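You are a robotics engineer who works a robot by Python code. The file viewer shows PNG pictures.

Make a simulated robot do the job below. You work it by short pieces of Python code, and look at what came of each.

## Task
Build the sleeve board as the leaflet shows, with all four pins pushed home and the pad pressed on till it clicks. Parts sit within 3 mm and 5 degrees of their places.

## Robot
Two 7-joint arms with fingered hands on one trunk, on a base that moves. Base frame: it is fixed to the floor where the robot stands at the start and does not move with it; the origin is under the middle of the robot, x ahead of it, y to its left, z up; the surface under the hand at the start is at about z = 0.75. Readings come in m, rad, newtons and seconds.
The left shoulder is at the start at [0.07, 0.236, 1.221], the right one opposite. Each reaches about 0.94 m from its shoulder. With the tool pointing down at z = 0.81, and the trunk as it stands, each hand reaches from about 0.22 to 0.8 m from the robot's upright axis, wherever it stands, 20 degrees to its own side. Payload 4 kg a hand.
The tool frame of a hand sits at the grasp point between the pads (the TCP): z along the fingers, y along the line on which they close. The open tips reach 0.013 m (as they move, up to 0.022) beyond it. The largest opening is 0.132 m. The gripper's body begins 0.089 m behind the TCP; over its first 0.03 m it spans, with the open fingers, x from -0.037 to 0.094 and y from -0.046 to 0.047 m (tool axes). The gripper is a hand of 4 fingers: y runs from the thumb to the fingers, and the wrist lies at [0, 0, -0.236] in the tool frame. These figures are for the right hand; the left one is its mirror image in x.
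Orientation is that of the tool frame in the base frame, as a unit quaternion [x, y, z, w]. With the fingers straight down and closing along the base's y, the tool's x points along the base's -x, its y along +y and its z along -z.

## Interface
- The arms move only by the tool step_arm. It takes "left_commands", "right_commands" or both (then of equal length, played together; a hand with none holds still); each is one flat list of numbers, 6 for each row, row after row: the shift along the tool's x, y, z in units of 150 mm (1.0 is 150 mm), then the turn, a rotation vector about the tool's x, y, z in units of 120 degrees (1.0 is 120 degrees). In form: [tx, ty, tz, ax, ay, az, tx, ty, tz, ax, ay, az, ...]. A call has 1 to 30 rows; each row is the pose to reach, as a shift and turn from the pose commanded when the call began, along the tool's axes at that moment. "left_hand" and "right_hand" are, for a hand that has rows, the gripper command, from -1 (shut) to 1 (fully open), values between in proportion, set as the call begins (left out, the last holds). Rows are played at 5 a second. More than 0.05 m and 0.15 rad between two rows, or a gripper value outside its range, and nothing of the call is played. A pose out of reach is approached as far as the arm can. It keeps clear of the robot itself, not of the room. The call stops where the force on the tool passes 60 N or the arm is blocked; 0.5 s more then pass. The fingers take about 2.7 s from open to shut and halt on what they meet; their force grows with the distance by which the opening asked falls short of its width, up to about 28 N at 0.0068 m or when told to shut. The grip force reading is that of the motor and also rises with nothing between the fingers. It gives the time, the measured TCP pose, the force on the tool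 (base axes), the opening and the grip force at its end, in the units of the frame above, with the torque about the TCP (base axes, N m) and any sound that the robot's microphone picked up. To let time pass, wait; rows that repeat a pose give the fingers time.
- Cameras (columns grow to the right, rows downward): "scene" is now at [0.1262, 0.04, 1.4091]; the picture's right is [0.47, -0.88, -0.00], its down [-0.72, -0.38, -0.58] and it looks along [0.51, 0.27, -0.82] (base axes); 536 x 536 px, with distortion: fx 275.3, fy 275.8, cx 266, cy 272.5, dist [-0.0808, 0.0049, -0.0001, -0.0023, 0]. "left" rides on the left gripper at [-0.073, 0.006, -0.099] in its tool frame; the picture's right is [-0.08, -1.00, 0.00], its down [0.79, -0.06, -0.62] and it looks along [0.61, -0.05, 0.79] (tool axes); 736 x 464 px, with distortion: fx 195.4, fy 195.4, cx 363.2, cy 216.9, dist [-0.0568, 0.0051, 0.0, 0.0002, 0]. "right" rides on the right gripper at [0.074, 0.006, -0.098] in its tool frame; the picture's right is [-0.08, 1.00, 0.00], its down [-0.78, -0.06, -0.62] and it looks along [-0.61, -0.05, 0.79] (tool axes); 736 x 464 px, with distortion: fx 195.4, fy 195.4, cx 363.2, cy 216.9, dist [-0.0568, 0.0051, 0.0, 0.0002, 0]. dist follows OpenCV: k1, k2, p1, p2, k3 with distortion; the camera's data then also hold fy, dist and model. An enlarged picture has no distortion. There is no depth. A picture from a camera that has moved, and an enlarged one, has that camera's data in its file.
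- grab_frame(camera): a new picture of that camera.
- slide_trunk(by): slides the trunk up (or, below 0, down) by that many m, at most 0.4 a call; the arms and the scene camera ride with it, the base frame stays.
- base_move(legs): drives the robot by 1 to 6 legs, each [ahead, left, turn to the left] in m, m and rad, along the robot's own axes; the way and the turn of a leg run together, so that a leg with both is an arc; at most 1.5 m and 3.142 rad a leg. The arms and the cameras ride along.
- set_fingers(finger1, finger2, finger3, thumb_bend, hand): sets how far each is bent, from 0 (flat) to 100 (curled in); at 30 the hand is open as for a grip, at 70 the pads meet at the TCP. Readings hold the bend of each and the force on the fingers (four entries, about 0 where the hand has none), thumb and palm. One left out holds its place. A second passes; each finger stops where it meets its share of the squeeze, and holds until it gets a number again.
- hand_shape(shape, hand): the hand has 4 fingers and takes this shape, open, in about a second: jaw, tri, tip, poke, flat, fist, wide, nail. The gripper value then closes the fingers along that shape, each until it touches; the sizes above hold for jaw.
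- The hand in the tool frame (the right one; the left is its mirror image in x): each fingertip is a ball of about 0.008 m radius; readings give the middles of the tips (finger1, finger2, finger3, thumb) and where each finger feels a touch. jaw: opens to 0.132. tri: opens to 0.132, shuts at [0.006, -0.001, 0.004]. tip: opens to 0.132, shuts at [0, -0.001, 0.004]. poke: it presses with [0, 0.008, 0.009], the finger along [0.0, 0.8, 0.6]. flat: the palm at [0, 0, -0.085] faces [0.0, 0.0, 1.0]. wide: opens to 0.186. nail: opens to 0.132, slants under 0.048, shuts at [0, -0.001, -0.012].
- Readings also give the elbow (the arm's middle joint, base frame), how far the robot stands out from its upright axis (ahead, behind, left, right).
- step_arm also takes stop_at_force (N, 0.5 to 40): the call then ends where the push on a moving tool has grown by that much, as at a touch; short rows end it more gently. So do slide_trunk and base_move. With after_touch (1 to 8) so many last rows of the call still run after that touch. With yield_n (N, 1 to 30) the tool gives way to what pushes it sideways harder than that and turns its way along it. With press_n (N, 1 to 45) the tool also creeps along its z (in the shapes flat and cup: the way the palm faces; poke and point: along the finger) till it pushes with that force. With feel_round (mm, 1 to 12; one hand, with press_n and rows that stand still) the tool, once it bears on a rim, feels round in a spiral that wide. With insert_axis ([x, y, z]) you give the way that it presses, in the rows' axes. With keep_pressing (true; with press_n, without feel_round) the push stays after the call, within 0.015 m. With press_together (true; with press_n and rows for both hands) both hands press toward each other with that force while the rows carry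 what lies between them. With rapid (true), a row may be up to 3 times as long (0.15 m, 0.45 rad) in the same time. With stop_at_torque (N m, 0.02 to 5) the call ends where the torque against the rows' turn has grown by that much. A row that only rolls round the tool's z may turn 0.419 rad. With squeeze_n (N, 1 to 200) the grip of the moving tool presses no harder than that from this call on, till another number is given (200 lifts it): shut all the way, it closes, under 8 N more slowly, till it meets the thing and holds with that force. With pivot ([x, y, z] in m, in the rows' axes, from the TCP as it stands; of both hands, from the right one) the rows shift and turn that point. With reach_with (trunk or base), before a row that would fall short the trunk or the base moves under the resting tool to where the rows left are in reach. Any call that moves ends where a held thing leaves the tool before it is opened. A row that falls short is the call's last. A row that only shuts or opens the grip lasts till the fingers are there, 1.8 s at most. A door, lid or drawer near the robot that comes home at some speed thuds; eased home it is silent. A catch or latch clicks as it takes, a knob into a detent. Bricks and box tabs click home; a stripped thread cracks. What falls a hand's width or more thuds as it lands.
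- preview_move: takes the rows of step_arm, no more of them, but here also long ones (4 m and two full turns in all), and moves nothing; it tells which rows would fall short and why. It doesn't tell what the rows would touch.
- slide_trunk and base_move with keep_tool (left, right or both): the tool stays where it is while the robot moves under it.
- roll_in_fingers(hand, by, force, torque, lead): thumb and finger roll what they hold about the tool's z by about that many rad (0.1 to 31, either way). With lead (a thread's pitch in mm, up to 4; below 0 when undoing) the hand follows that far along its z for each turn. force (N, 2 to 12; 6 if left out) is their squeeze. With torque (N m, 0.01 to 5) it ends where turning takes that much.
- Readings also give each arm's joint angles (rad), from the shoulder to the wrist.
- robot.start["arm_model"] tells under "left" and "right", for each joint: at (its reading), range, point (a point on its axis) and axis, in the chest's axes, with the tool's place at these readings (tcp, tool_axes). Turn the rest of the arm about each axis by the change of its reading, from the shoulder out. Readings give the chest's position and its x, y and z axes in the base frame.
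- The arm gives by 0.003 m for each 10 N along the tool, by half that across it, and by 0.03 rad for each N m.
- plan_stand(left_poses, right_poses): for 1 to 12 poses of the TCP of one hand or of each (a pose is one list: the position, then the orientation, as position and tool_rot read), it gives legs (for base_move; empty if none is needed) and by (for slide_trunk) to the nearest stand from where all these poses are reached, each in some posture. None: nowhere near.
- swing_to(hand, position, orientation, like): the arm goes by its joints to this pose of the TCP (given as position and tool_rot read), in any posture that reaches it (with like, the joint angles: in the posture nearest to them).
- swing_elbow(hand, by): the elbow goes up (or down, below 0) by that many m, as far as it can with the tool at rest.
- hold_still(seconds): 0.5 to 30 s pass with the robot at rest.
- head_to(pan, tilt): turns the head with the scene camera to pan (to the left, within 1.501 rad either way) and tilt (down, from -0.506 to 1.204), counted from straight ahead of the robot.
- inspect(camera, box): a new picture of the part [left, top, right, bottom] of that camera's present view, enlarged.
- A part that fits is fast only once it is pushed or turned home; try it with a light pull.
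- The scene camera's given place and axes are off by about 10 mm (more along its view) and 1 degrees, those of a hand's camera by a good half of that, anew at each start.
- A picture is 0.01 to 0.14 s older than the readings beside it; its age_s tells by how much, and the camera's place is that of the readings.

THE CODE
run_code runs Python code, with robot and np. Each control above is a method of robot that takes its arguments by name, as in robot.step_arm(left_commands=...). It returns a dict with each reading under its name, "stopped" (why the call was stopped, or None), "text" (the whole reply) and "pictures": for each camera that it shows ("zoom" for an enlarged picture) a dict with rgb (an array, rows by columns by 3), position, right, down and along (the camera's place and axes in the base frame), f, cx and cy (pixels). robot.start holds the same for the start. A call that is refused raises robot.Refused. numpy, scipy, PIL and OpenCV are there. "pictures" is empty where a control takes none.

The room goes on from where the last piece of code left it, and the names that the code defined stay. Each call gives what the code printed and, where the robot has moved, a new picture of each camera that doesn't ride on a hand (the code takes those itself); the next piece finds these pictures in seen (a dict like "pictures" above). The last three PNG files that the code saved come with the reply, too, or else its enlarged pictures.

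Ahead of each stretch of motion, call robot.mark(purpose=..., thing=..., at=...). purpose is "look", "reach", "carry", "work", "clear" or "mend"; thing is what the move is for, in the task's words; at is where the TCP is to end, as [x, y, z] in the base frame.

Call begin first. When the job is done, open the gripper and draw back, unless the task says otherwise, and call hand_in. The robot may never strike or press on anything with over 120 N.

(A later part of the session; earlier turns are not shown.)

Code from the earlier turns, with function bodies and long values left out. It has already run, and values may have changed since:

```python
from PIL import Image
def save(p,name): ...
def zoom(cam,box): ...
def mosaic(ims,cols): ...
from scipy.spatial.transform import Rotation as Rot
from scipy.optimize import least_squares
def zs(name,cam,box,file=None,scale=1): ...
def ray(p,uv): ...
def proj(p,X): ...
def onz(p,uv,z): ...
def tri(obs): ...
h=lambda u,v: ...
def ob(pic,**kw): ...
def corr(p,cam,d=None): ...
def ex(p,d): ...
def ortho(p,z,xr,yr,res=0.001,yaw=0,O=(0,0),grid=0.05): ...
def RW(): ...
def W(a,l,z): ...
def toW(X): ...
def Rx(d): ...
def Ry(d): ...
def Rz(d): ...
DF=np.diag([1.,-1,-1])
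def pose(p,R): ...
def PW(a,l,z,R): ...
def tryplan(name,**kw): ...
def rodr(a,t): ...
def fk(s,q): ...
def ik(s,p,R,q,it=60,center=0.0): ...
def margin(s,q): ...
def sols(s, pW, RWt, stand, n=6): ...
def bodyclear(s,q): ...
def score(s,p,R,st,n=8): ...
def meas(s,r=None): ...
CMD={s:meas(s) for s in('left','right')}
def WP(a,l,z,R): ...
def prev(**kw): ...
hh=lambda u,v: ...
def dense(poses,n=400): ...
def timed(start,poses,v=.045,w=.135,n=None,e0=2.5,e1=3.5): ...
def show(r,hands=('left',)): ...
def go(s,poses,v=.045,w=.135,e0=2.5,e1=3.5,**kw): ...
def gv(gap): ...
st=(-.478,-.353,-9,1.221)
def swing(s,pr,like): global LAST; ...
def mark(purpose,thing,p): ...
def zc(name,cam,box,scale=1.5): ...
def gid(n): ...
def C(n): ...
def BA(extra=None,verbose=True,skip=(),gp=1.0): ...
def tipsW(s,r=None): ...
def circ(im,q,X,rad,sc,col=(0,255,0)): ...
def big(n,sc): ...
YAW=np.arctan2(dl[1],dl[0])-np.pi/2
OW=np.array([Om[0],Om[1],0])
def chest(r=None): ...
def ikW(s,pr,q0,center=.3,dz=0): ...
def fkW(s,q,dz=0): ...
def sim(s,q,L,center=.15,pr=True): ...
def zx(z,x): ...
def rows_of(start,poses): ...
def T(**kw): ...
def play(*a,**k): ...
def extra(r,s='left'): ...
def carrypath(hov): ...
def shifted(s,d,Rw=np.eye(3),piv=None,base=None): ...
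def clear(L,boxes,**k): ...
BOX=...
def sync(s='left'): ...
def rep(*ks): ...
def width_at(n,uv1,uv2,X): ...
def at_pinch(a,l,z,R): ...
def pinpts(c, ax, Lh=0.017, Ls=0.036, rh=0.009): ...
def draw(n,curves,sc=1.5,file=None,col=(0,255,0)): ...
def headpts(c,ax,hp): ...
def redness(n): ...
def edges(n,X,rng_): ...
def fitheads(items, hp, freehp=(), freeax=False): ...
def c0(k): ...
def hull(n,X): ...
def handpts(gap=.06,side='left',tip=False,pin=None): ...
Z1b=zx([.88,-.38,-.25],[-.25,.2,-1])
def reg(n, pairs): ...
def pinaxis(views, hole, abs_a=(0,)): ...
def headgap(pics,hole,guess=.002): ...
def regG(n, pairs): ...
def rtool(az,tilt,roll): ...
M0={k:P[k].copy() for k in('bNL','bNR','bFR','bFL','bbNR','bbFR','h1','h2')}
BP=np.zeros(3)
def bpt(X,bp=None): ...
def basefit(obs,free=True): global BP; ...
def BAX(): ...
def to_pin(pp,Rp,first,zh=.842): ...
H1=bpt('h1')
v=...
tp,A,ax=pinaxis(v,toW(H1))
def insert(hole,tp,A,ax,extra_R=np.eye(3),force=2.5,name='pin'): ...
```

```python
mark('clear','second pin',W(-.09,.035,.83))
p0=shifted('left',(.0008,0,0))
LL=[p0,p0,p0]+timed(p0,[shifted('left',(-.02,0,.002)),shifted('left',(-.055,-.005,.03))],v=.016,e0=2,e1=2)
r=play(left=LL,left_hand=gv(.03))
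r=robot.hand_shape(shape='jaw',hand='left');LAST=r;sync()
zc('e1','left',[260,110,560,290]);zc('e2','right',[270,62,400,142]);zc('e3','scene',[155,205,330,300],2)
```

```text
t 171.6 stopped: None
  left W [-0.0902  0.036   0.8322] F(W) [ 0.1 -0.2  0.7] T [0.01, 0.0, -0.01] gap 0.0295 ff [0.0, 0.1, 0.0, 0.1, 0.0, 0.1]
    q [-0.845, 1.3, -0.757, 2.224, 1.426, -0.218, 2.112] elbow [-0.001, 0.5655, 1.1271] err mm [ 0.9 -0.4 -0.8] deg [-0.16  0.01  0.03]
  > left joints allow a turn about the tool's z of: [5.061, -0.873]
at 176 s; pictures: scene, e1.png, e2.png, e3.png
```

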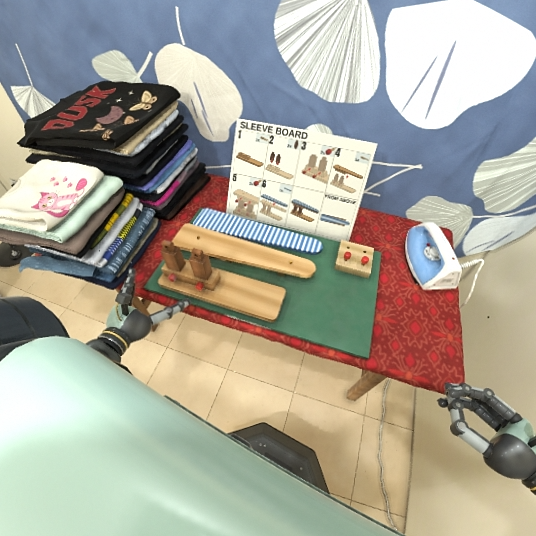

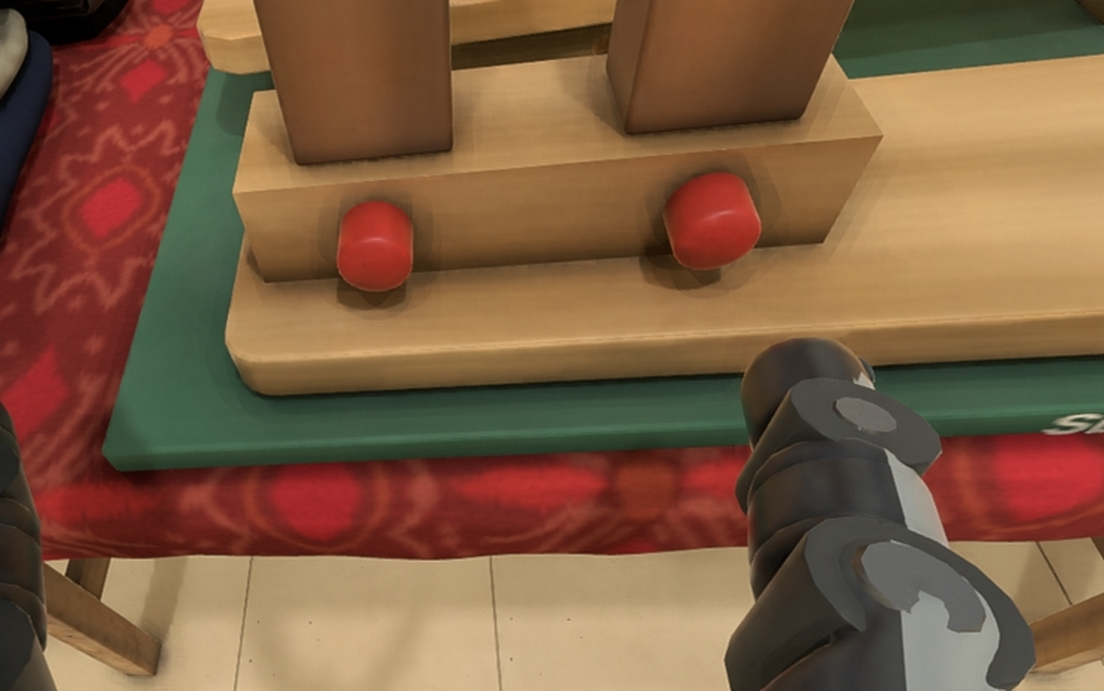

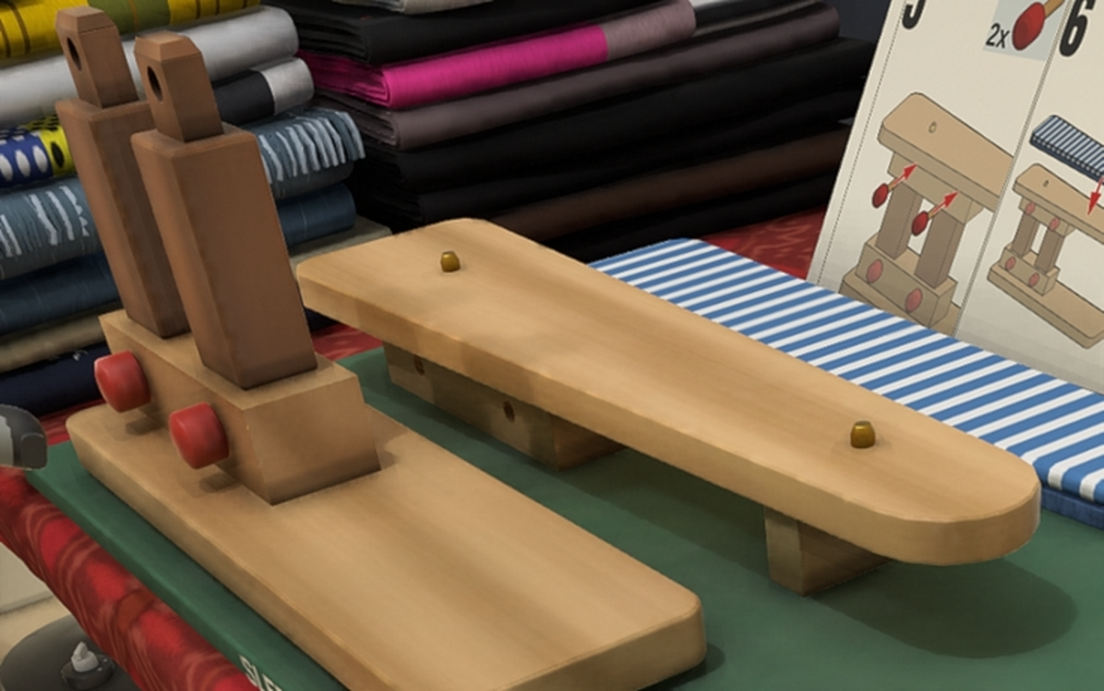

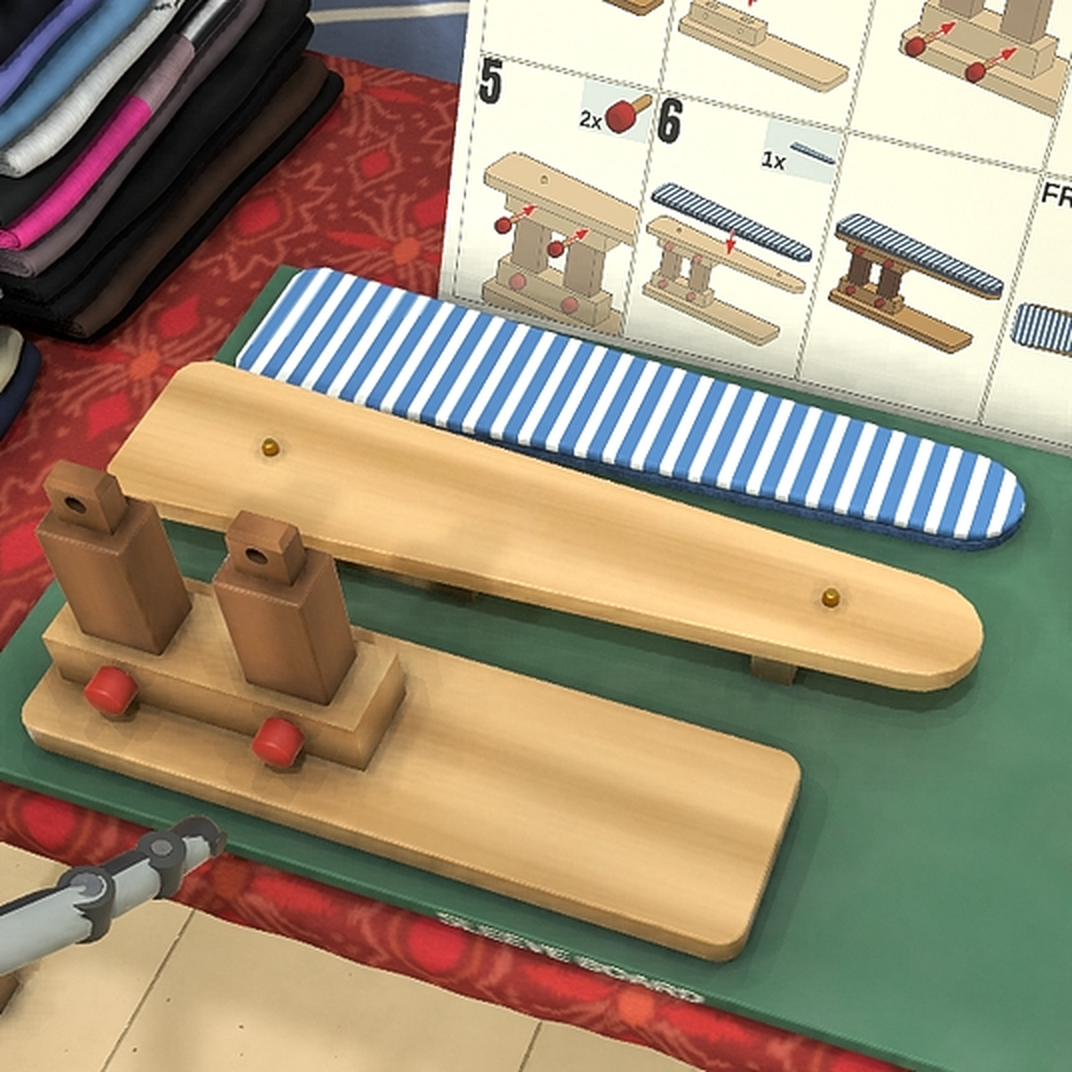

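```python
basefit({'e1':dict(bNL=hh(232,193),bFL=hh(253,92),bNR=hh(883,136),bbNR=hh(823,242),bbNL=hh(266,283)),'e2':dict(bNL=hh(98,316),bNR=hh(242,412),bFR=hh(357,376),bbNR=hh(272,505)),'e3':dict(bNL=h(42,638),bNR=h(348,729),bFR=h(398,652),bbNR=h(365,769))})
AX=BAX()
for k in('h1','h2'): headgap(['e1','e2','e3'],bpt(k),.0005)
print('studs',T(e2=hh(449,253),e3=h(270,442)),T(e2=hh(862,424),e3=h(831,591)))
print('U',T(e2=hh(74,56),e3=h(76,505)),T(e2=hh(154,82),e3=h(257,556)))
def plane_hit(q,uv,p0,nrm):
    o,d=ray(q,uv);return toW(o+d*((p0-o)@nrm)/(d@nrm))
# top outline at trial heights, from two opposite views
for z in(.805,.807,.809):
    print(z,'l1 near',[toW(onz(C('l1'),uv,z))[:2].round(4) for uv in[(152,291),(400,252),(700,205)]],'far',[toW(onz(C('l1'),uv,z))[:2].round(4) for uv in[(104,92),(400,80),(700,68)]])
    print('   e3 far',[toW(onz(C('e3'),h(*uv),z))[:2].round(4) for uv in[(215,362),(600,477),(930,582)]],' e2 far',[toW(onz(C('e2'),hh(*uv),z))[:2].round(4) for uv in[(478,220),(760,342),(1000,448)]])
pn=W(.0785,-.06,0);nrm=RW()@[1,-.04,0]
print('near side in u6',[plane_hit(C('u6'),hh(*uv),pn,nrm) for uv in[(530,246),(530,299)]])
```

```text
e1 [ 0.1 -0.2  0.1] [0.02 0.   0.02] {'bNL': 0.5, 'bFL': 0.3, 'bNR': 0.3, 'bbNR': 0.3, 'bbNL': 0.8}
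   e2 [-0.2 -0.3 -0.3] [ 0.14 -0.11 -0.08] {'bNL': 0.5, 'bNR': 0.6, 'bFR': 0.7, 'bbNR': 0.5}
   e3 [ 0.1  0.  -0.1] [-0.   -0.    0.03] {'bNL': 0.7, 'bNR': 2.7, 'bFR': 0.9, 'bbNR': 0.8}
base shift mm [4.  0.5] yaw -0.12
head underside rel. hole mm [-0.7  0.5 -0.2] [[('e1', 48), ('e2', 28), ('e3', 48)]] 0.5
head underside rel. hole mm [-0.3 -0.5 -0.8] [[('e1', 43), ('e2', 41), ('e3', 48)]] 0.4
studs (array([0.1195, 0.0348, 0.8148]), array([0., 0.])) (array([ 0.1211, -0.2442,  0.8147]), array([0.1, 0.1]))
U (array([-0.004 ,  0.0391,  0.8999]), array([0., 0.])) (array([-0.0041, -0.0411,  0.9009]), array([0.3, 0.3]))
0.805 l1 near [array([0.0712, 0.0905]), array([ 0.0805, -0.0754]), array([ 0.0907, -0.2595])] far [array([0.1657, 0.0917]), array([ 0.1584, -0.0703]), array([ 0.151 , -0.2321])]
   e3 far [array([0.1677, 0.0925]), array([ 0.1591, -0.1188]), array([ 0.1488, -0.2843])]  e2 far [array([0.17  , 0.1076]), array([ 0.1615, -0.1299]), array([ 0.1553, -0.2709])]
0.807 l1 near [array([0.0714, 0.09  ]), array([ 0.0807, -0.0751]), array([ 0.0908, -0.2581])] far [array([0.1654, 0.0911]), array([ 0.1581, -0.0699]), array([ 0.1508, -0.2308])]
   e3 far [array([0.166 , 0.0911]), array([ 0.1575, -0.1195]), array([ 0.1471, -0.2845])]  e2 far [array([0.1662, 0.0997]), array([ 0.1578, -0.1354]), array([ 0.1517, -0.275 ])]
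0.809 l1 near [array([0.0717, 0.0894]), array([ 0.0808, -0.0747]), array([ 0.0909, -0.2567])] far [array([0.1651, 0.0906]), array([ 0.1579, -0.0696]), array([ 0.1506, -0.2296])]
   e3 far [array([0.1643, 0.0897]), array([ 0.1558, -0.1202]), array([ 0.1455, -0.2846])]  e2 far [array([0.1624, 0.0917]), array([ 0.1541, -0.1409]), array([ 0.1481, -0.2791])]
near side in u6 [array([ 0.0797, -0.0305,  0.8081]), array([ 0.0796, -0.0329,  0.7946])]
at 176 s; pictures: none, as the robot has not moved
```

```python
BOX['pin1']=((-.036,.029,.792),(-.018,.049,.812))
BOX['board']=((.072,-.316,.79),(.168,.107,.815))
Rg=Rz(-89.7)@DF;lg=-.063
hovb=WP(.1197,lg,.86,Rg);grb=WP(.1197,lg,.802,Rg)
qn=np.array(LAST['left_joint angles'])
for nm,pz in(('grip',(.1197,lg,.802)),('over',(.004,lg,.965)),('set',(.004,lg,.925))):
    for q in sols('left',pz,Rg,st,10)[:2]: print(nm,q.round(2),round(margin('left',q),2),fkW('left',q)[2][3].round(2))
path=[WP(-.095,-.07,.87,Z1b@Rz(5)),WP(-.02,-.19,.935,zx([.5,-.72,-.48],[.3,.3,-1])@Rz(35)),WP(.10,-.13,.93,zx([.1,-.4,-.9],[1,.1,0])@Rz(75)),hovb]
L=timed(CMD['left'],path,w=.146,v=.048,e0=2,e1=3);print(len(L),clear(L,BOX,gap=.132));qq=sim('left',qn,L+[grb])
print(prev(left=L[1::2]+[hovb,grb,WP(.1197,lg,.965,Rg),WP(.004,lg,.965,Rg),WP(.004,lg,.925,Rg)])['text'].split('\n')[0])
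```

```text
grip [ 1.63  0.89 -2.02  1.48 -1.17  0.07 -0.81] 0.29 [0.31 0.49 1.22]
grip [ 1.62  0.9  -2.01  1.48 -1.18  0.07 -0.82] 0.29 [0.31 0.49 1.22]
over [-0.57  2.21  0.42  2.12 -1.08  0.33 -0.47] 0.35 [0.21 0.51 1.39]
over [ 2.23  1.14 -2.21  2.09 -1.42  0.22 -0.53] 0.04 [0.21 0.54 1.31]
set [-0.67  2.21  0.41  2.11 -1.02  0.24 -0.46] 0.36 [0.22 0.51 1.37]
set [ 2.06  1.16 -2.13  2.07 -1.39  0.12 -0.54] 0.07 [0.22 0.54 1.28]
34 {'post1': (0.0439, 3, 0), 'block': (0.0354, 33, 0), 'plate': (0.0453, 0, 15), 'board': (0.0394, 33, 15), 'pins': (0.2364, 22, 10), 'iron': (0.3425, 20, 10), 'stack': (0.0639, 0, 11), 'table': (0.0477, 0, 15), 'post2': (-0.0027, 31, 2), 'pin2': (0.0444, 0, 15), 'pin1': (0.0454, 2, 10)}
     0 [-0.84  1.32 -0.77  2.23  1.41 -0.2   2.11] 0.0 [0.   0.57 1.13]
     3 [-0.79  1.49 -0.86  2.31  1.27  0.04  2.13] 0.0 [0.05 0.58 1.17]
     6 [-0.66  1.66 -0.88  2.4   1.07  0.05  1.87] 0.0 [0.09 0.58 1.21]
     9 [-0.5   1.84 -0.74  2.45  0.76 -0.04  1.74] 0.0 [0.12 0.58 1.27]
     12 [-0.44  1.96 -0.49  2.39  0.43  0.    1.69] 0.0 [0.14 0.56 1.32]
     15 [-0.51  2.   -0.27  2.25  0.26  0.2   1.45] 0.0 [0.16 0.55 1.33]
     18 [-0.62  2.12 -0.1   2.1   0.18  0.36  1.18] 0.0 [0.2  0.53 1.35]
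     21 [-0.67  2.27 -0.03  1.98  0.13  0.48  0.88] 0.0 [0.23 0.5  1.37]
     24 [-0.69  2.4  -0.    1.9   0.06  0.53  0.54] 0.0 [0.25 0.47 1.4 ]
     27 [-0.69  2.49  0.    1.88 -0.04  0.5   0.16] 0.0 [0.27 0.44 1.41]
     30 [-0.83  2.55  0.17  1.75 -0.41  0.5  -0.24] 0.0 [0.3  0.43 1.39]
     33 [-0.97  2.55  0.29  1.66 -0.63  0.42 -0.46] 0.0 [0.33 0.42 1.36]
     34 [-1.12  2.55  0.32  1.59 -0.58  0.35 -0.46] 0.0 [0.34 0.42 1.32]
every row is in reach
at 179 s; pictures: scene
```

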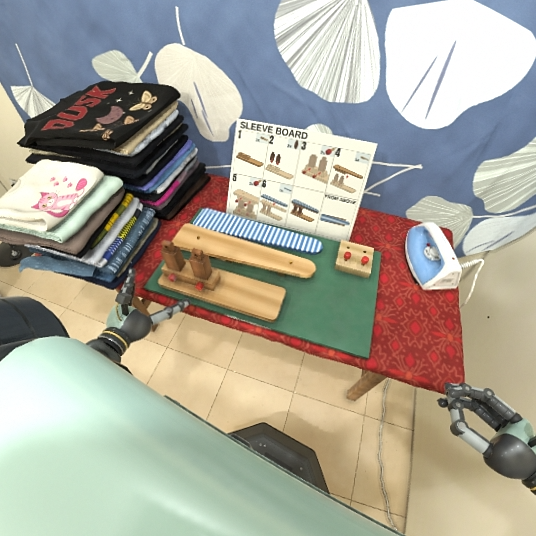

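```python
Rg=Rz(90.3)@DF
hovb=WP(.1197,lg,.86,Rg);grb=WP(.1197,lg,.802,Rg)
after=[grb,WP(.1197,lg,.955,Rg),WP(.004,lg,.96,Rg),WP(.004,lg,.925,Rg)]
for l2,z2 in((-.2,.89),(-.26,.88)):
    path=[WP(-.095,-.08,.85,Z1b),WP(-.01,l2,z2,zx([.5,-.8,-.33],[.05,.35,-1])),WP(.11,l2+.04,.90,zx([.15,-.55,-.82],[.1,1,-.5])),WP(.1197,lg-.01,.875,zx([0,-.1,-1],[0,1,0])),hovb]
    L=timed(CMD['left'],path,w=.146,v=.048,e0=2,e1=3);print(len(L),clear(L,BOX,gap=.105));qq=sim('left',qn,L)
    qq=sim('left',qq[-1],timed(hovb,after,v=.03),pr=False);print(qq[::3].round(2))
    print(prev(left=(L[1::2]+[hovb]+after)[:30])['text'].split('\n')[0])
```

```text
20 {'post1': (0.0519, 2, 0), 'block': (0.0321, 5, 10), 'plate': (0.0444, 3, 10), 'board': (0.0338, 19, 10), 'pins': (0.1977, 12, 0), 'iron': (0.3543, 11, 0), 'stack': (0.0776, 0, 11), 'table': (0.0487, 0, 15), 'post2': (0.0091, 9, 23), 'pin2': (0.0278, 4, 10), 'pin1': (0.0408, 2, 10)}
     0 [-0.84  1.31 -0.77  2.23  1.41 -0.2   2.12] 0.0 [0.   0.56 1.13]
     3 [-0.76  1.41 -0.85  2.26  1.2   0.04  2.18] 0.0 [0.03 0.57 1.15]
     6 [-0.53  1.56 -0.77  2.32  0.75  0.06  2.19] 0.0 [0.07 0.58 1.19]
     9 [-0.18  1.51 -0.48  2.18 -0.05  0.14  2.34] 0.0 [0.09 0.58 1.18]
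     12 [ 0.56  1.14 -0.53  1.84 -1.11  0.1   2.2 ] 0.0 [0.17 0.54 1.1 ]
     15 [ 1.13  1.06 -1.04  1.62 -1.45  0.02  2.2 ] 0.0 [0.25 0.52 1.15]
     18 [ 1.52  0.96 -1.63  1.51 -1.46 -0.    2.28] 0.0 [0.29 0.5  1.21]
     19 [ 1.54  0.95 -1.66  1.51 -1.45 -0.01  2.3 ] 0.0 [0.29 0.5  1.21]
[[ 1.54  0.95 -1.69  1.51 -1.43 -0.01  2.3 ]
 [ 1.51  0.93 -1.73  1.49 -1.36 -0.02  2.29]
 [ 1.78  0.94 -1.86  1.56 -1.46  0.13  2.34]
 [ 2.02  1.03 -2.02  1.82 -1.46  0.2   2.48]
 [ 2.09  1.16 -2.1   2.08 -1.43  0.16  2.62]]
every row is in reach
20 {'post1': (0.0507, 2, 0), 'block': (0.0355, 5, 11), 'plate': (0.0443, 3, 10), 'board': (0.0338, 19, 10), 'pins': (0.1484, 12, 0), 'iron': (0.2926, 11, 0), 'stack': (0.0765, 0, 11), 'table': (0.049, 0, 15), 'post2': (0.0147, 19, 17), 'pin2': (0.0274, 4, 10), 'pin1': (0.0397, 2, 10)}
     0 [-0.84  1.31 -0.77  2.23  1.41 -0.2   2.12] 0.0 [0.   0.57 1.13]
     3 [-0.76  1.42 -0.85  2.26  1.2   0.05  2.19] 0.0 [0.03 0.57 1.15]
     6 [-0.47  1.41 -0.77  2.34  0.65 -0.03  2.09] 0.0 [0.05 0.57 1.14]
     9 [ 0.04  1.3  -0.62  2.21 -0.2  -0.03  2.28] 0.0 [0.1  0.56 1.11]
     12 [ 0.69  1.05 -0.69  1.89 -1.08 -0.01  2.31] 0.0 [0.21 0.53 1.09]
     15 [ 1.15  1.01 -1.06  1.64 -1.45 -0.01  2.26] 0.0 [0.26 0.51 1.15]
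     18 [ 1.52  0.96 -1.63  1.51 -1.46 -0.    2.28] 0.0 [0.29 0.5  1.21]
     19 [ 1.54  0.95 -1.66  1.51 -1.45 -0.01  2.3 ] 0.0 [0.29 0.5  1.21]
[[ 1.54  0.95 -1.69  1.51 -1.43 -0.01  2.3 ]
 [ 1.51  0.93 -1.73  1.49 -1.36 -0.02  2.29]
 [ 1.78  0.94 -1.86  1.56 -1.46  0.13  2.34]
 [ 2.02  1.03 -2.02  1.82 -1.46  0.2   2.48]
 [ 2.09  1.16 -2.1   2.08 -1.43  0.16  2.62]]
every row is in reach
at 181 s; pictures: scene
```

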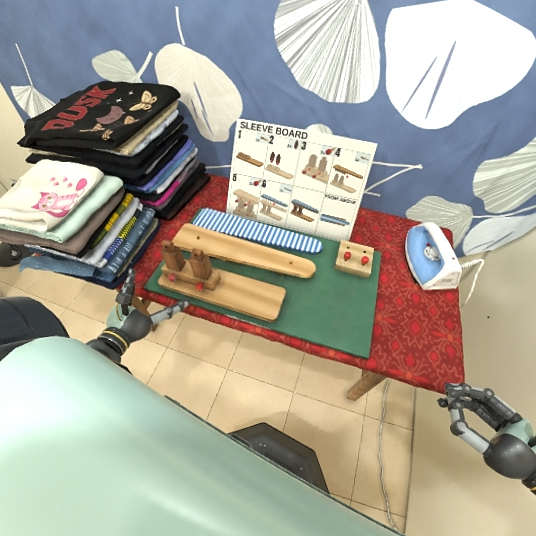

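```python
L=timed(CMD['left'],path,w=.115,v=.04,e0=2,e1=3);print(len(L),clear(L,BOX,gap=.098)['post2'])
mark('reach','board',grb[0])
r=play(left=L,left_hand=gv(.098));sync()
zc('f1','left',[170,40,560,300])
Image.fromarray(ortho(C('f1'),.808,(.04,.2),(-.16,.13),.0003,YAW,OW,grid=.02)).save('a.png')
```

```text
25 (0.0182, 24, 17)
t 187.5 stopped: None
  left W [ 0.1179 -0.0628  0.8618] F(W) [-0.2 -0.2 -0.5] T [0.0, 0.01, -0.02] gap 0.0978 ff [0.0, 0.1, 0.1, 0.0, 0.0, 0.0]
    q [1.532, 0.972, -1.655, 1.548, -1.447, -0.021, 2.311] elbow [0.292, 0.5055, 1.2103] err mm [-1.8  0.2  1.8] deg [-0.19 -0.31 -0.08]
  > left joints allow a turn about the tool's z of: [5.411, -0.698]
at 188 s; pictures: scene, f1.png, a.png
```

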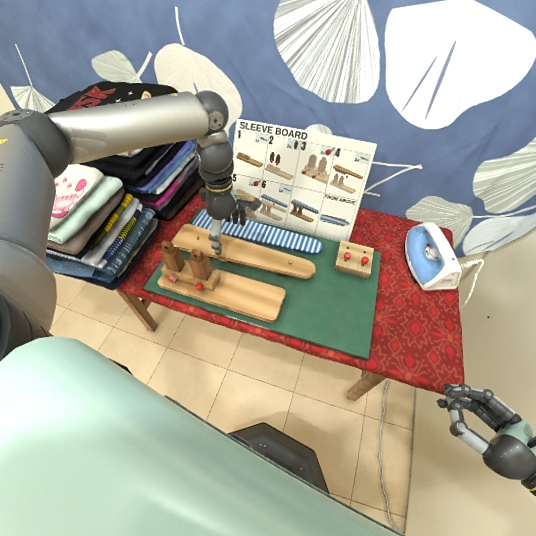

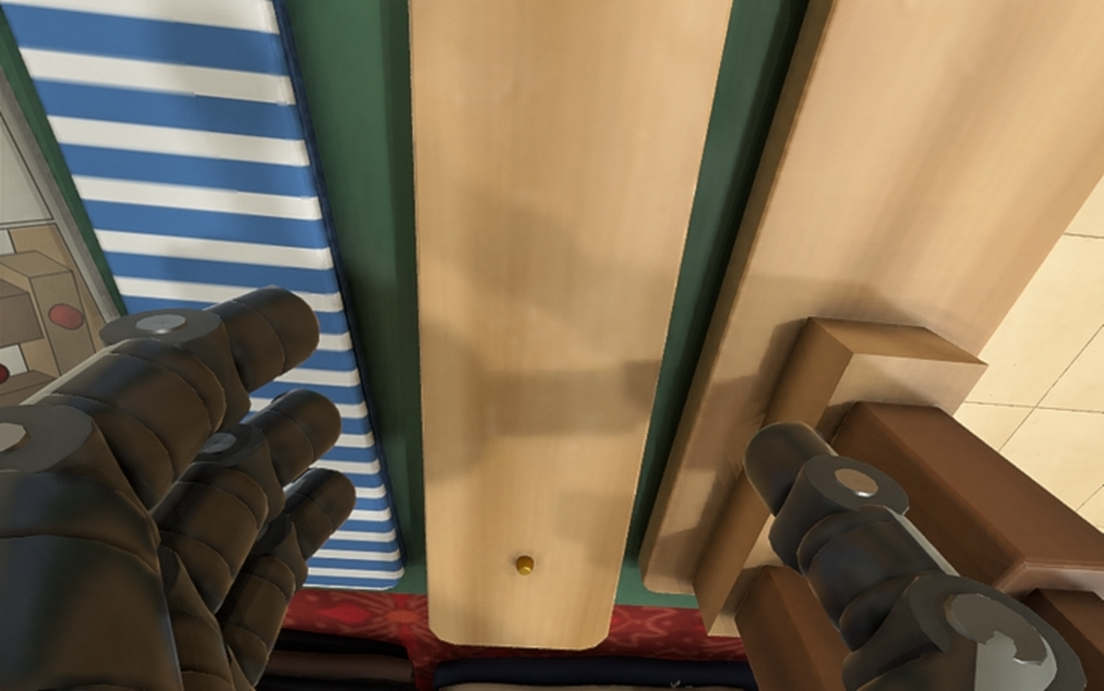

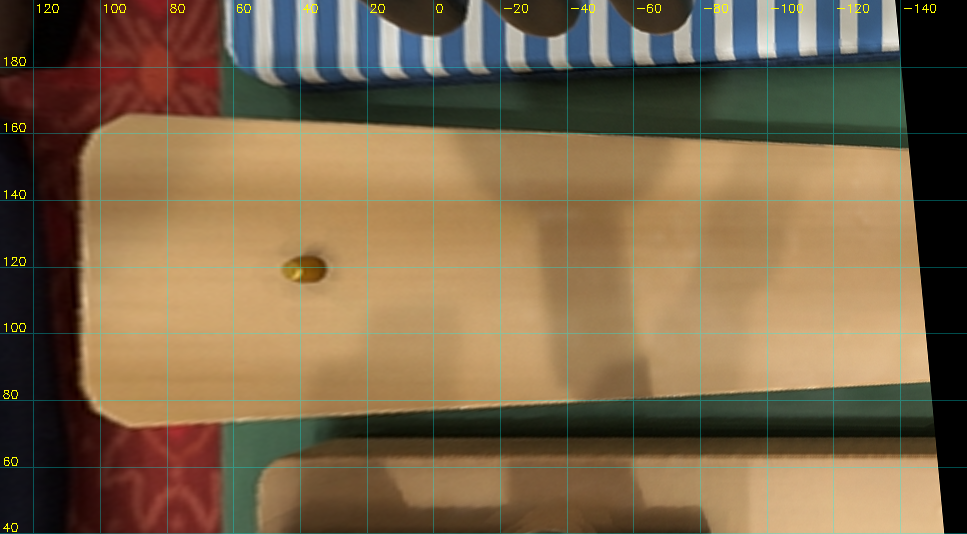

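```python
grb=WP(.1205,lg,.8035,Rg)
r=play(left=timed(CMD['left'],[grb],v=.014,e0=1.5,e1=2.5),left_hand=gv(.09))
r=play(left=[grb]*2,left_hand=-1,squeeze_n=13);extra(r)
zc('t4','left',[170,40,560,300]);zc('t5','right',[270,62,400,142])
mark('carry','board',W(.004,lg,.926))
up=shifted('left',(0,0,.012))
r=play(left=timed(CMD['left'],[up],n=4,e0=1.5,e1=1)+[up,up]);extra(r)
zc('t6','right',[270,62,400,142])
```

```text
t 192.5 stopped: None
  left W [ 0.1225 -0.0628  0.8039] F(W) [-0.6  0.3  0.3] T [0.0, 0.01, -0.01] gap 0.0902 ff [0.1, 0.0, 0.0, 0.0, 0.0, 0.0]
    q [1.536, 0.923, -1.847, 1.485, -1.264, 0.005, 2.302] elbow [0.3039, 0.4936, 1.2034] err mm [2.  0.2 0.4] deg [-0.09 -0.07 -0.08]
  > left joints allow a turn about the tool's z of: [5.411, -0.698]
t 194.4 stopped: None
  left W [ 0.1224 -0.063   0.8038] F(W) [-0.5 -0.5 -0.1] T [0.0, 0.02, 0.02] gap 0.0732 ff [3.3, 3.4, 3.8, 0.0, 9.9, 0.1]
    q [1.536, 0.923, -1.847, 1.485, -1.264, 0.005, 2.302] elbow [0.3039, 0.4936, 1.2034] err mm [1.9 0.  0.3] deg [-0.09 -0.07 -0.08]
  > left joints allow a turn about the tool's z of: [5.411, -0.698]
    left_mean force: [0.18, 0.03, -0.15]
    left_gripper_force: 12.8
    left_shape: jaw
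    left_bend: [49.0, 49.0, 48.0, 47.0]
    left_fingertips: [[-0.0228, 0.0423, 0.004], [0.0, 0.043, 0.0056], [0.0232, 0.0436, 0.005], [-0.0001, -0.0479, 0.0037]]
    left_touch: [[-0.0233, 0.0362, 0.0051], [0.0006, 0.0369, 0.005], [0.0227, 0.038, 0.0053], [0.0, -0.041, 0.0041]]
t 197.8 stopped: None
  left W [ 0.1205 -0.0629  0.8146] F(W) [-0.1 -0.2 -4.3] T [-0.05, 0.01, -0.01] gap 0.0729 ff [4.1, 4.1, 4.3, 0.0, 12.4, 0.0]
    q [1.555, 0.934, -1.834, 1.504, -1.292, 0.01, 2.309] elbow [0.3002, 0.4948, 1.2052] err mm [-0.   0.1 -0.9] deg [-0.25 -0.06 -0.08]
  > left joints allow a turn about the tool's z of: [5.411, -0.698]
    left_mean force: [-0.08, 0.03, -4.04]
    left_gripper_force: 12.7
    left_shape: jaw
    left_bend: [50.0, 49.0, 48.0, 47.0]
    left_fingertips: [[-0.0228, 0.0423, 0.004], [0.0, 0.043, 0.0056], [0.0232, 0.0436, 0.005], [-0.0001, -0.0479, 0.0037]]
    left_touch: [[-0.0232, 0.0365, 0.0049], [-0.0005, 0.0371, 0.0049], [0.0223, 0.0377, 0.0051], [-0.0004, -0.0407, 0.0031]]
at 199 s; pictures: scene, t4.png, t5.png, t6.png
```

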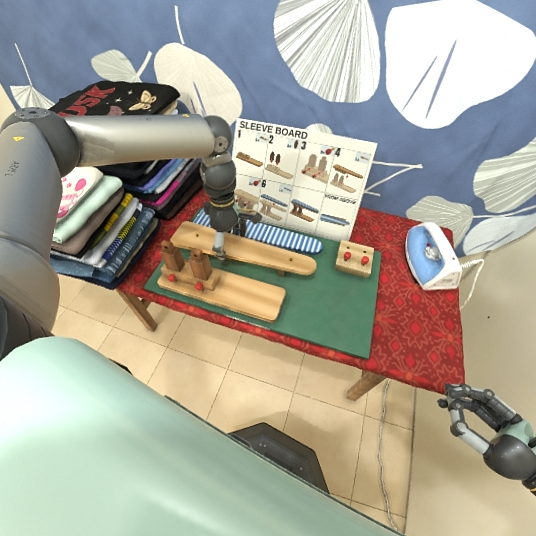

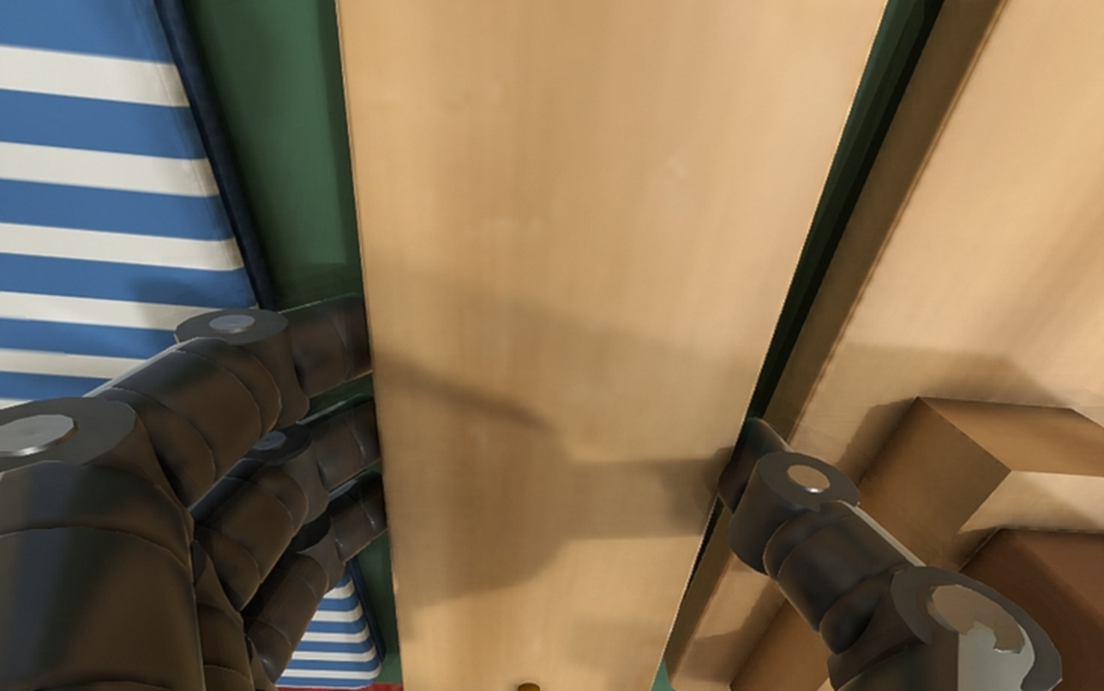

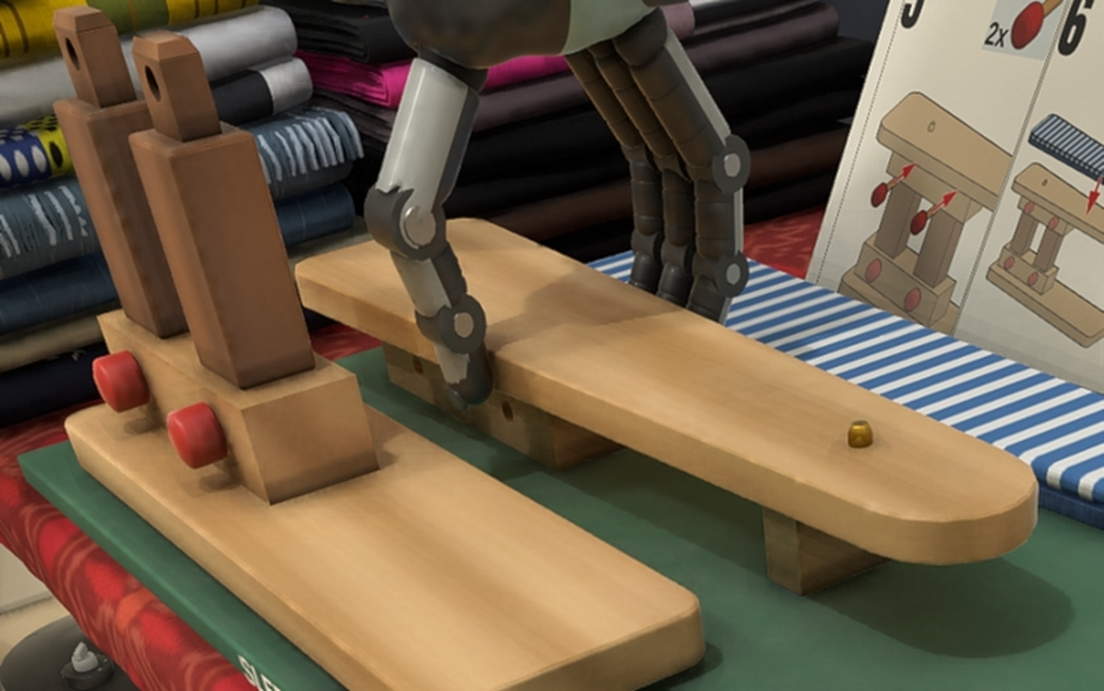

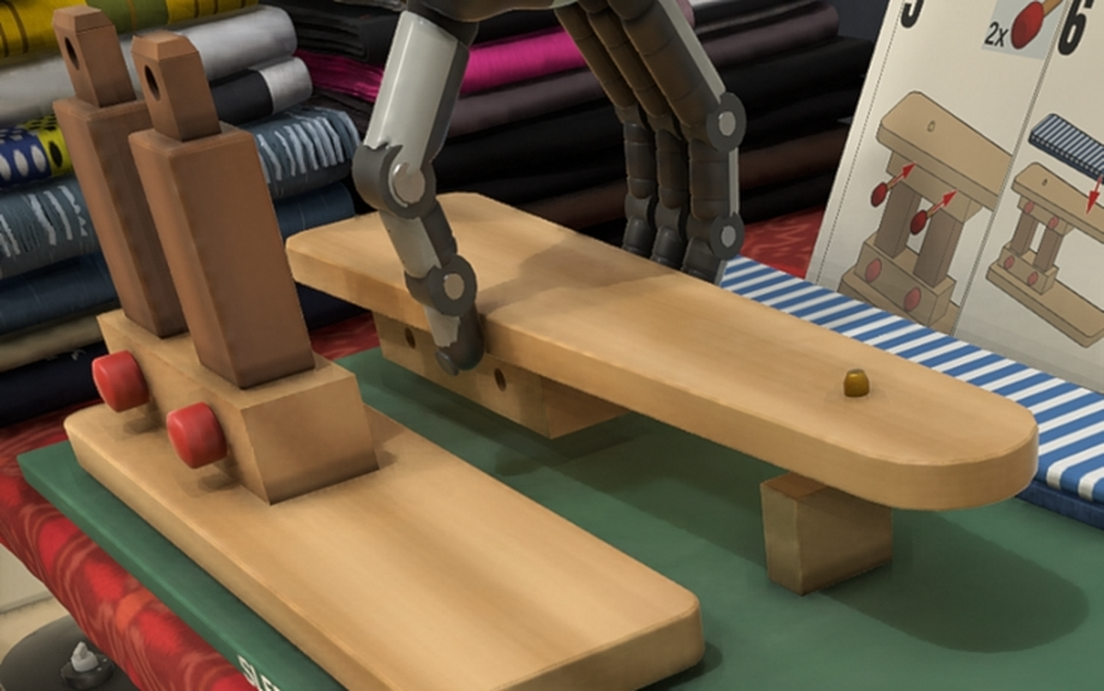

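```python
sync()
Rb_=Rz(89.85)@DF
path=[WP(.115,lg,.89,Rg),WP(.085,lg,.95,Rg),WP(.045,lg-.0005,.967,Rb_),WP(.006,lg-.0005,.965,Rb_)]
L=timed(CMD['left'],path,v=.022,e0=2.5,e1=3.5);print(len(L))
tx=prev(left=L+[WP(.006,lg,.925,Rb_)])['text'].split('\n')[0];print(tx)
if tx.startswith('every'):
    r=play(left=L);extra(r)
    zc('g1','right',[255,35,365,115]);zc('g2','scene',[135,215,235,315],2);zc('g3','scene',[130,200,330,340],2)
```

```text
14
every row is in reach
t 204.1 stopped: None
  left W [ 0.0081 -0.0636  0.9647] F(W) [-0.7 -0.1 -4.1] T [-0.04, -0.06, 0.01] gap 0.0729 ff [4.1, 4.1, 4.3, 0.0, 12.5, 0.1]
    q [2.22, 1.129, -2.173, 2.094, -1.442, 0.223, 2.634] elbow [0.2189, 0.5366, 1.3089] err mm [ 2.1 -0.1 -0.3] deg [0.34 0.14 0.46]
  > left joints allow a turn about the tool's z of: [5.585, -0.349]
    left_gripper_force: 13.4
    left_shape: jaw
    left_bend: [50.0, 49.0, 48.0, 47.0]
    left_fingertips: [[-0.0228, 0.0423, 0.004], [0.0, 0.043, 0.0056], [0.0232, 0.0436, 0.005], [-0.0001, -0.0479, 0.0037]]
    left_touch: [[-0.0229, 0.0363, 0.0055], [-0.0005, 0.0377, 0.0055], [0.023, 0.0381, 0.0048], [-0.0007, -0.0416, 0.0039]]
at 208 s; pictures: scene, g1.png, g2.png, g3.png
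```

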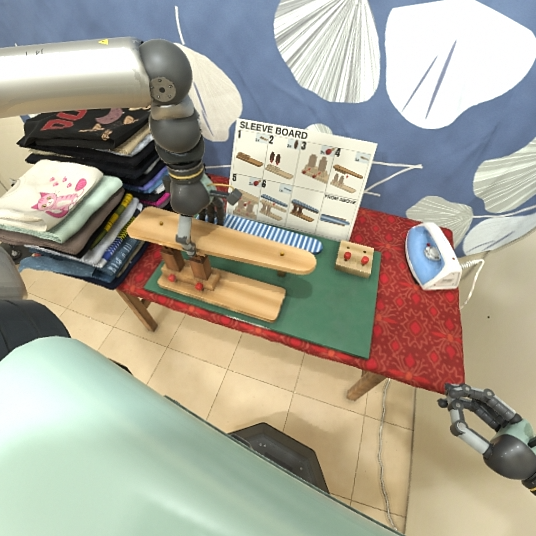

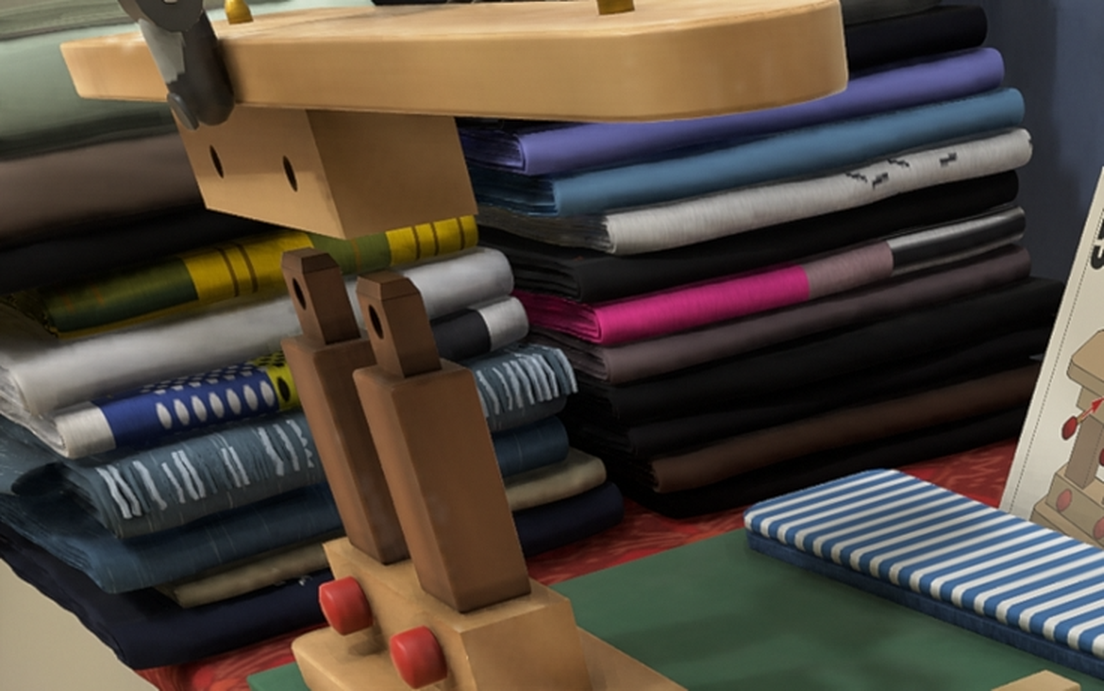

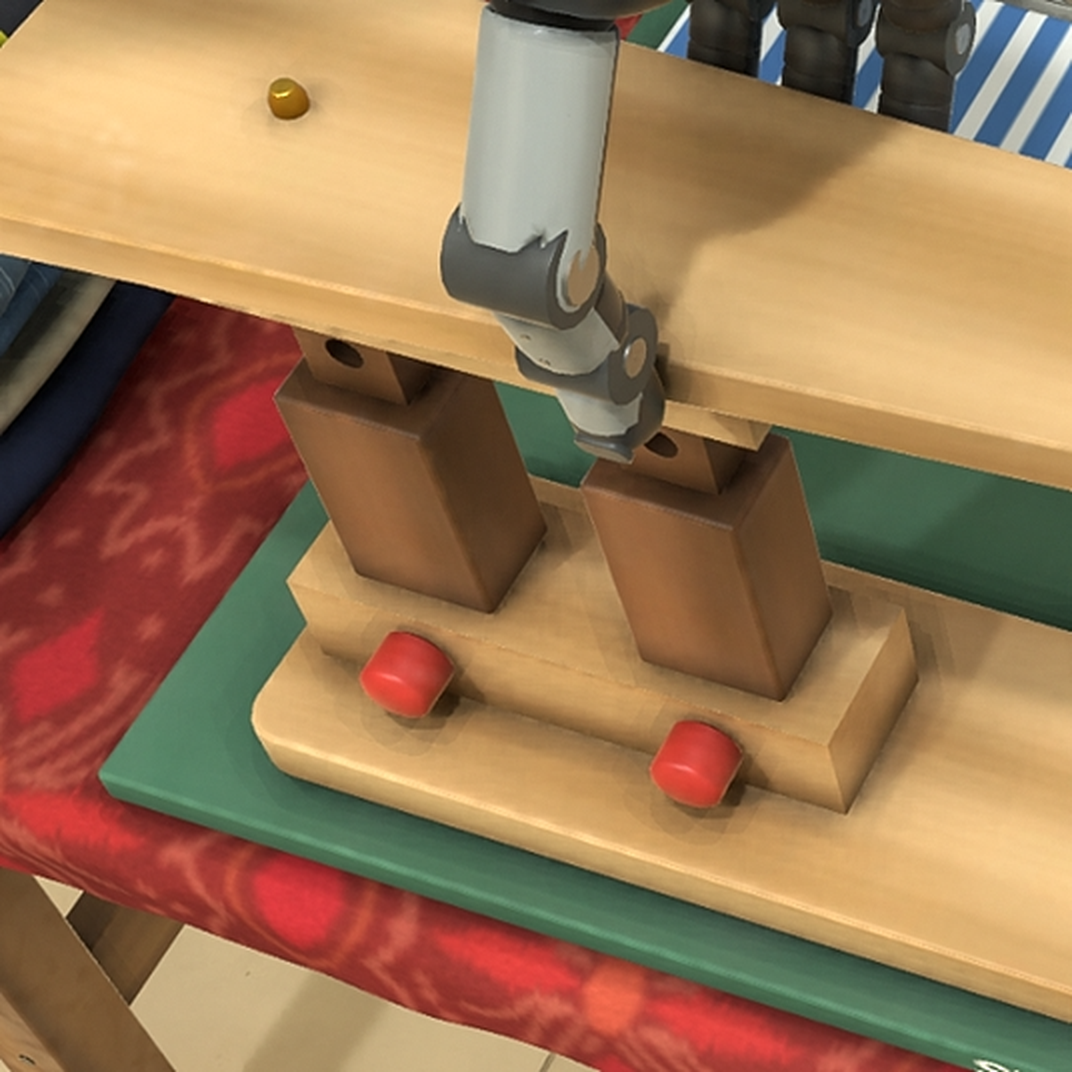

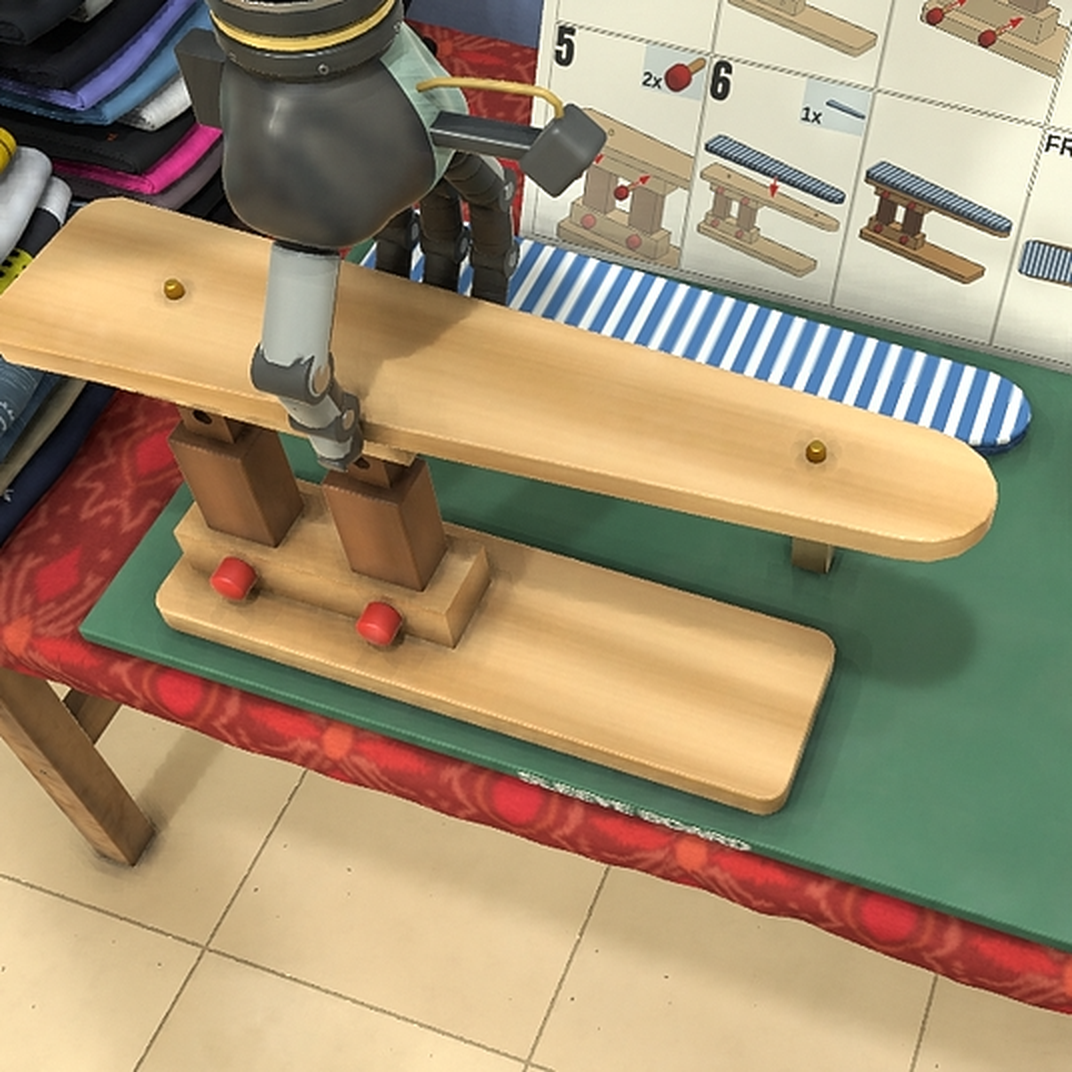

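```python
zc('g4','right',[255,20,365,100])
M0['U1']=W(-.0082,.0391,.9003);M0['U2']=W(-.0080,-.0407,.9003)
basefit({'g1':dict(bNL=hh(322,542),bNR=hh(460,631),bFR=hh(570,599),U1=hh(300,295),U2=hh(376,321)),
 'g2':dict(bNL=h(286,580),bNR=h(827,742),bFR=h(905,609),bbNR=h(845,812),U1=h(344,354))},free=False)
BM={'uh2':(97.5,-40.1,776.6),'uh1':(97.1,39.9,776.6),'ubNR':(97.7,-75.1,762.6),'ubFR':(141.7,-74.9,762.6),'ubNL':(96.9,74.9,762.6),'st1':(119.3,35.,814.3),'st2':(120.7,-244.3,814.3)}
c_=np.array([119.3,0,762.6]);BM={k:(np.array(v)-c_)@Rz(.29)/1000 for k,v in BM.items()}   # board frame: middle of the block's underside
def posefit(model,obs,x0):
    cams={n:C(n) for n in obs}
    def pts(x,ks): return np.array([W(*(x[:3]+Rot.from_rotvec(x[3:]).apply(model[k]))) for k in ks])
    f=lambda x:np.concatenate([(proj(cams[n],pts(x,o))-np.array(list(o.values()))).ravel() for n,o in obs.items()])
    s=least_squares(f,np.array(x0,float),x_scale=.001,loss='soft_l1');J=s.jac;sd=np.sqrt(np.diag(np.linalg.inv(J.T@J)))*.7
    print('pose mm',(s.x[:3]*1000).round(1),'deg',np.degrees(s.x[3:]).round(2),'sd',(sd[:3]*1000).round(1),np.degrees(sd[3:]).round(2),'res',abs(s.fun).max().round(1));return s.x
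xb=posefit(BM,{'g1':dict(uh1=hh(216,162),uh2=hh(290,174),ubNR=hh(345,239),ubFR=hh(476,214),ubNL=hh(206,207)),'g2':dict(st1=h(286,88),ubNR=h(754,449)),'g3':dict(st1=h(173,283),st2=h(816,445))},[.005,0,.924,0,0,0])
print('target',toW(bpt(W(-.0007,-.0007,.886))),np.degrees(BP[2]))
```

```text
g1 [-0.3  0.2 -0.4] [ 0.13 -0.14 -0.13] {'bNL': 1.0, 'bNR': 1.5, 'bFR': 0.1, 'U1': 2.0, 'U2': 0.5}
   g2 [-0.  -0.1 -0.2] [ 0.03 -0.01 -0.02] {'bNL': 0.6, 'bNR': 1.1, 'bFR': 1.9, 'bbNR': 0.7, 'U1': 0.9}
base shift mm [4.1 0.5] yaw -0.11
pose mm [  5.   -0.9 924.7] deg [-0.99  0.51  0.26] sd [0.2 0.4 0.2] [0.12 0.34 0.13] res 1.4
target [ 0.0034 -0.0002  0.886 ] -0.11276758325800984
at 210 s; pictures: g4.png
```

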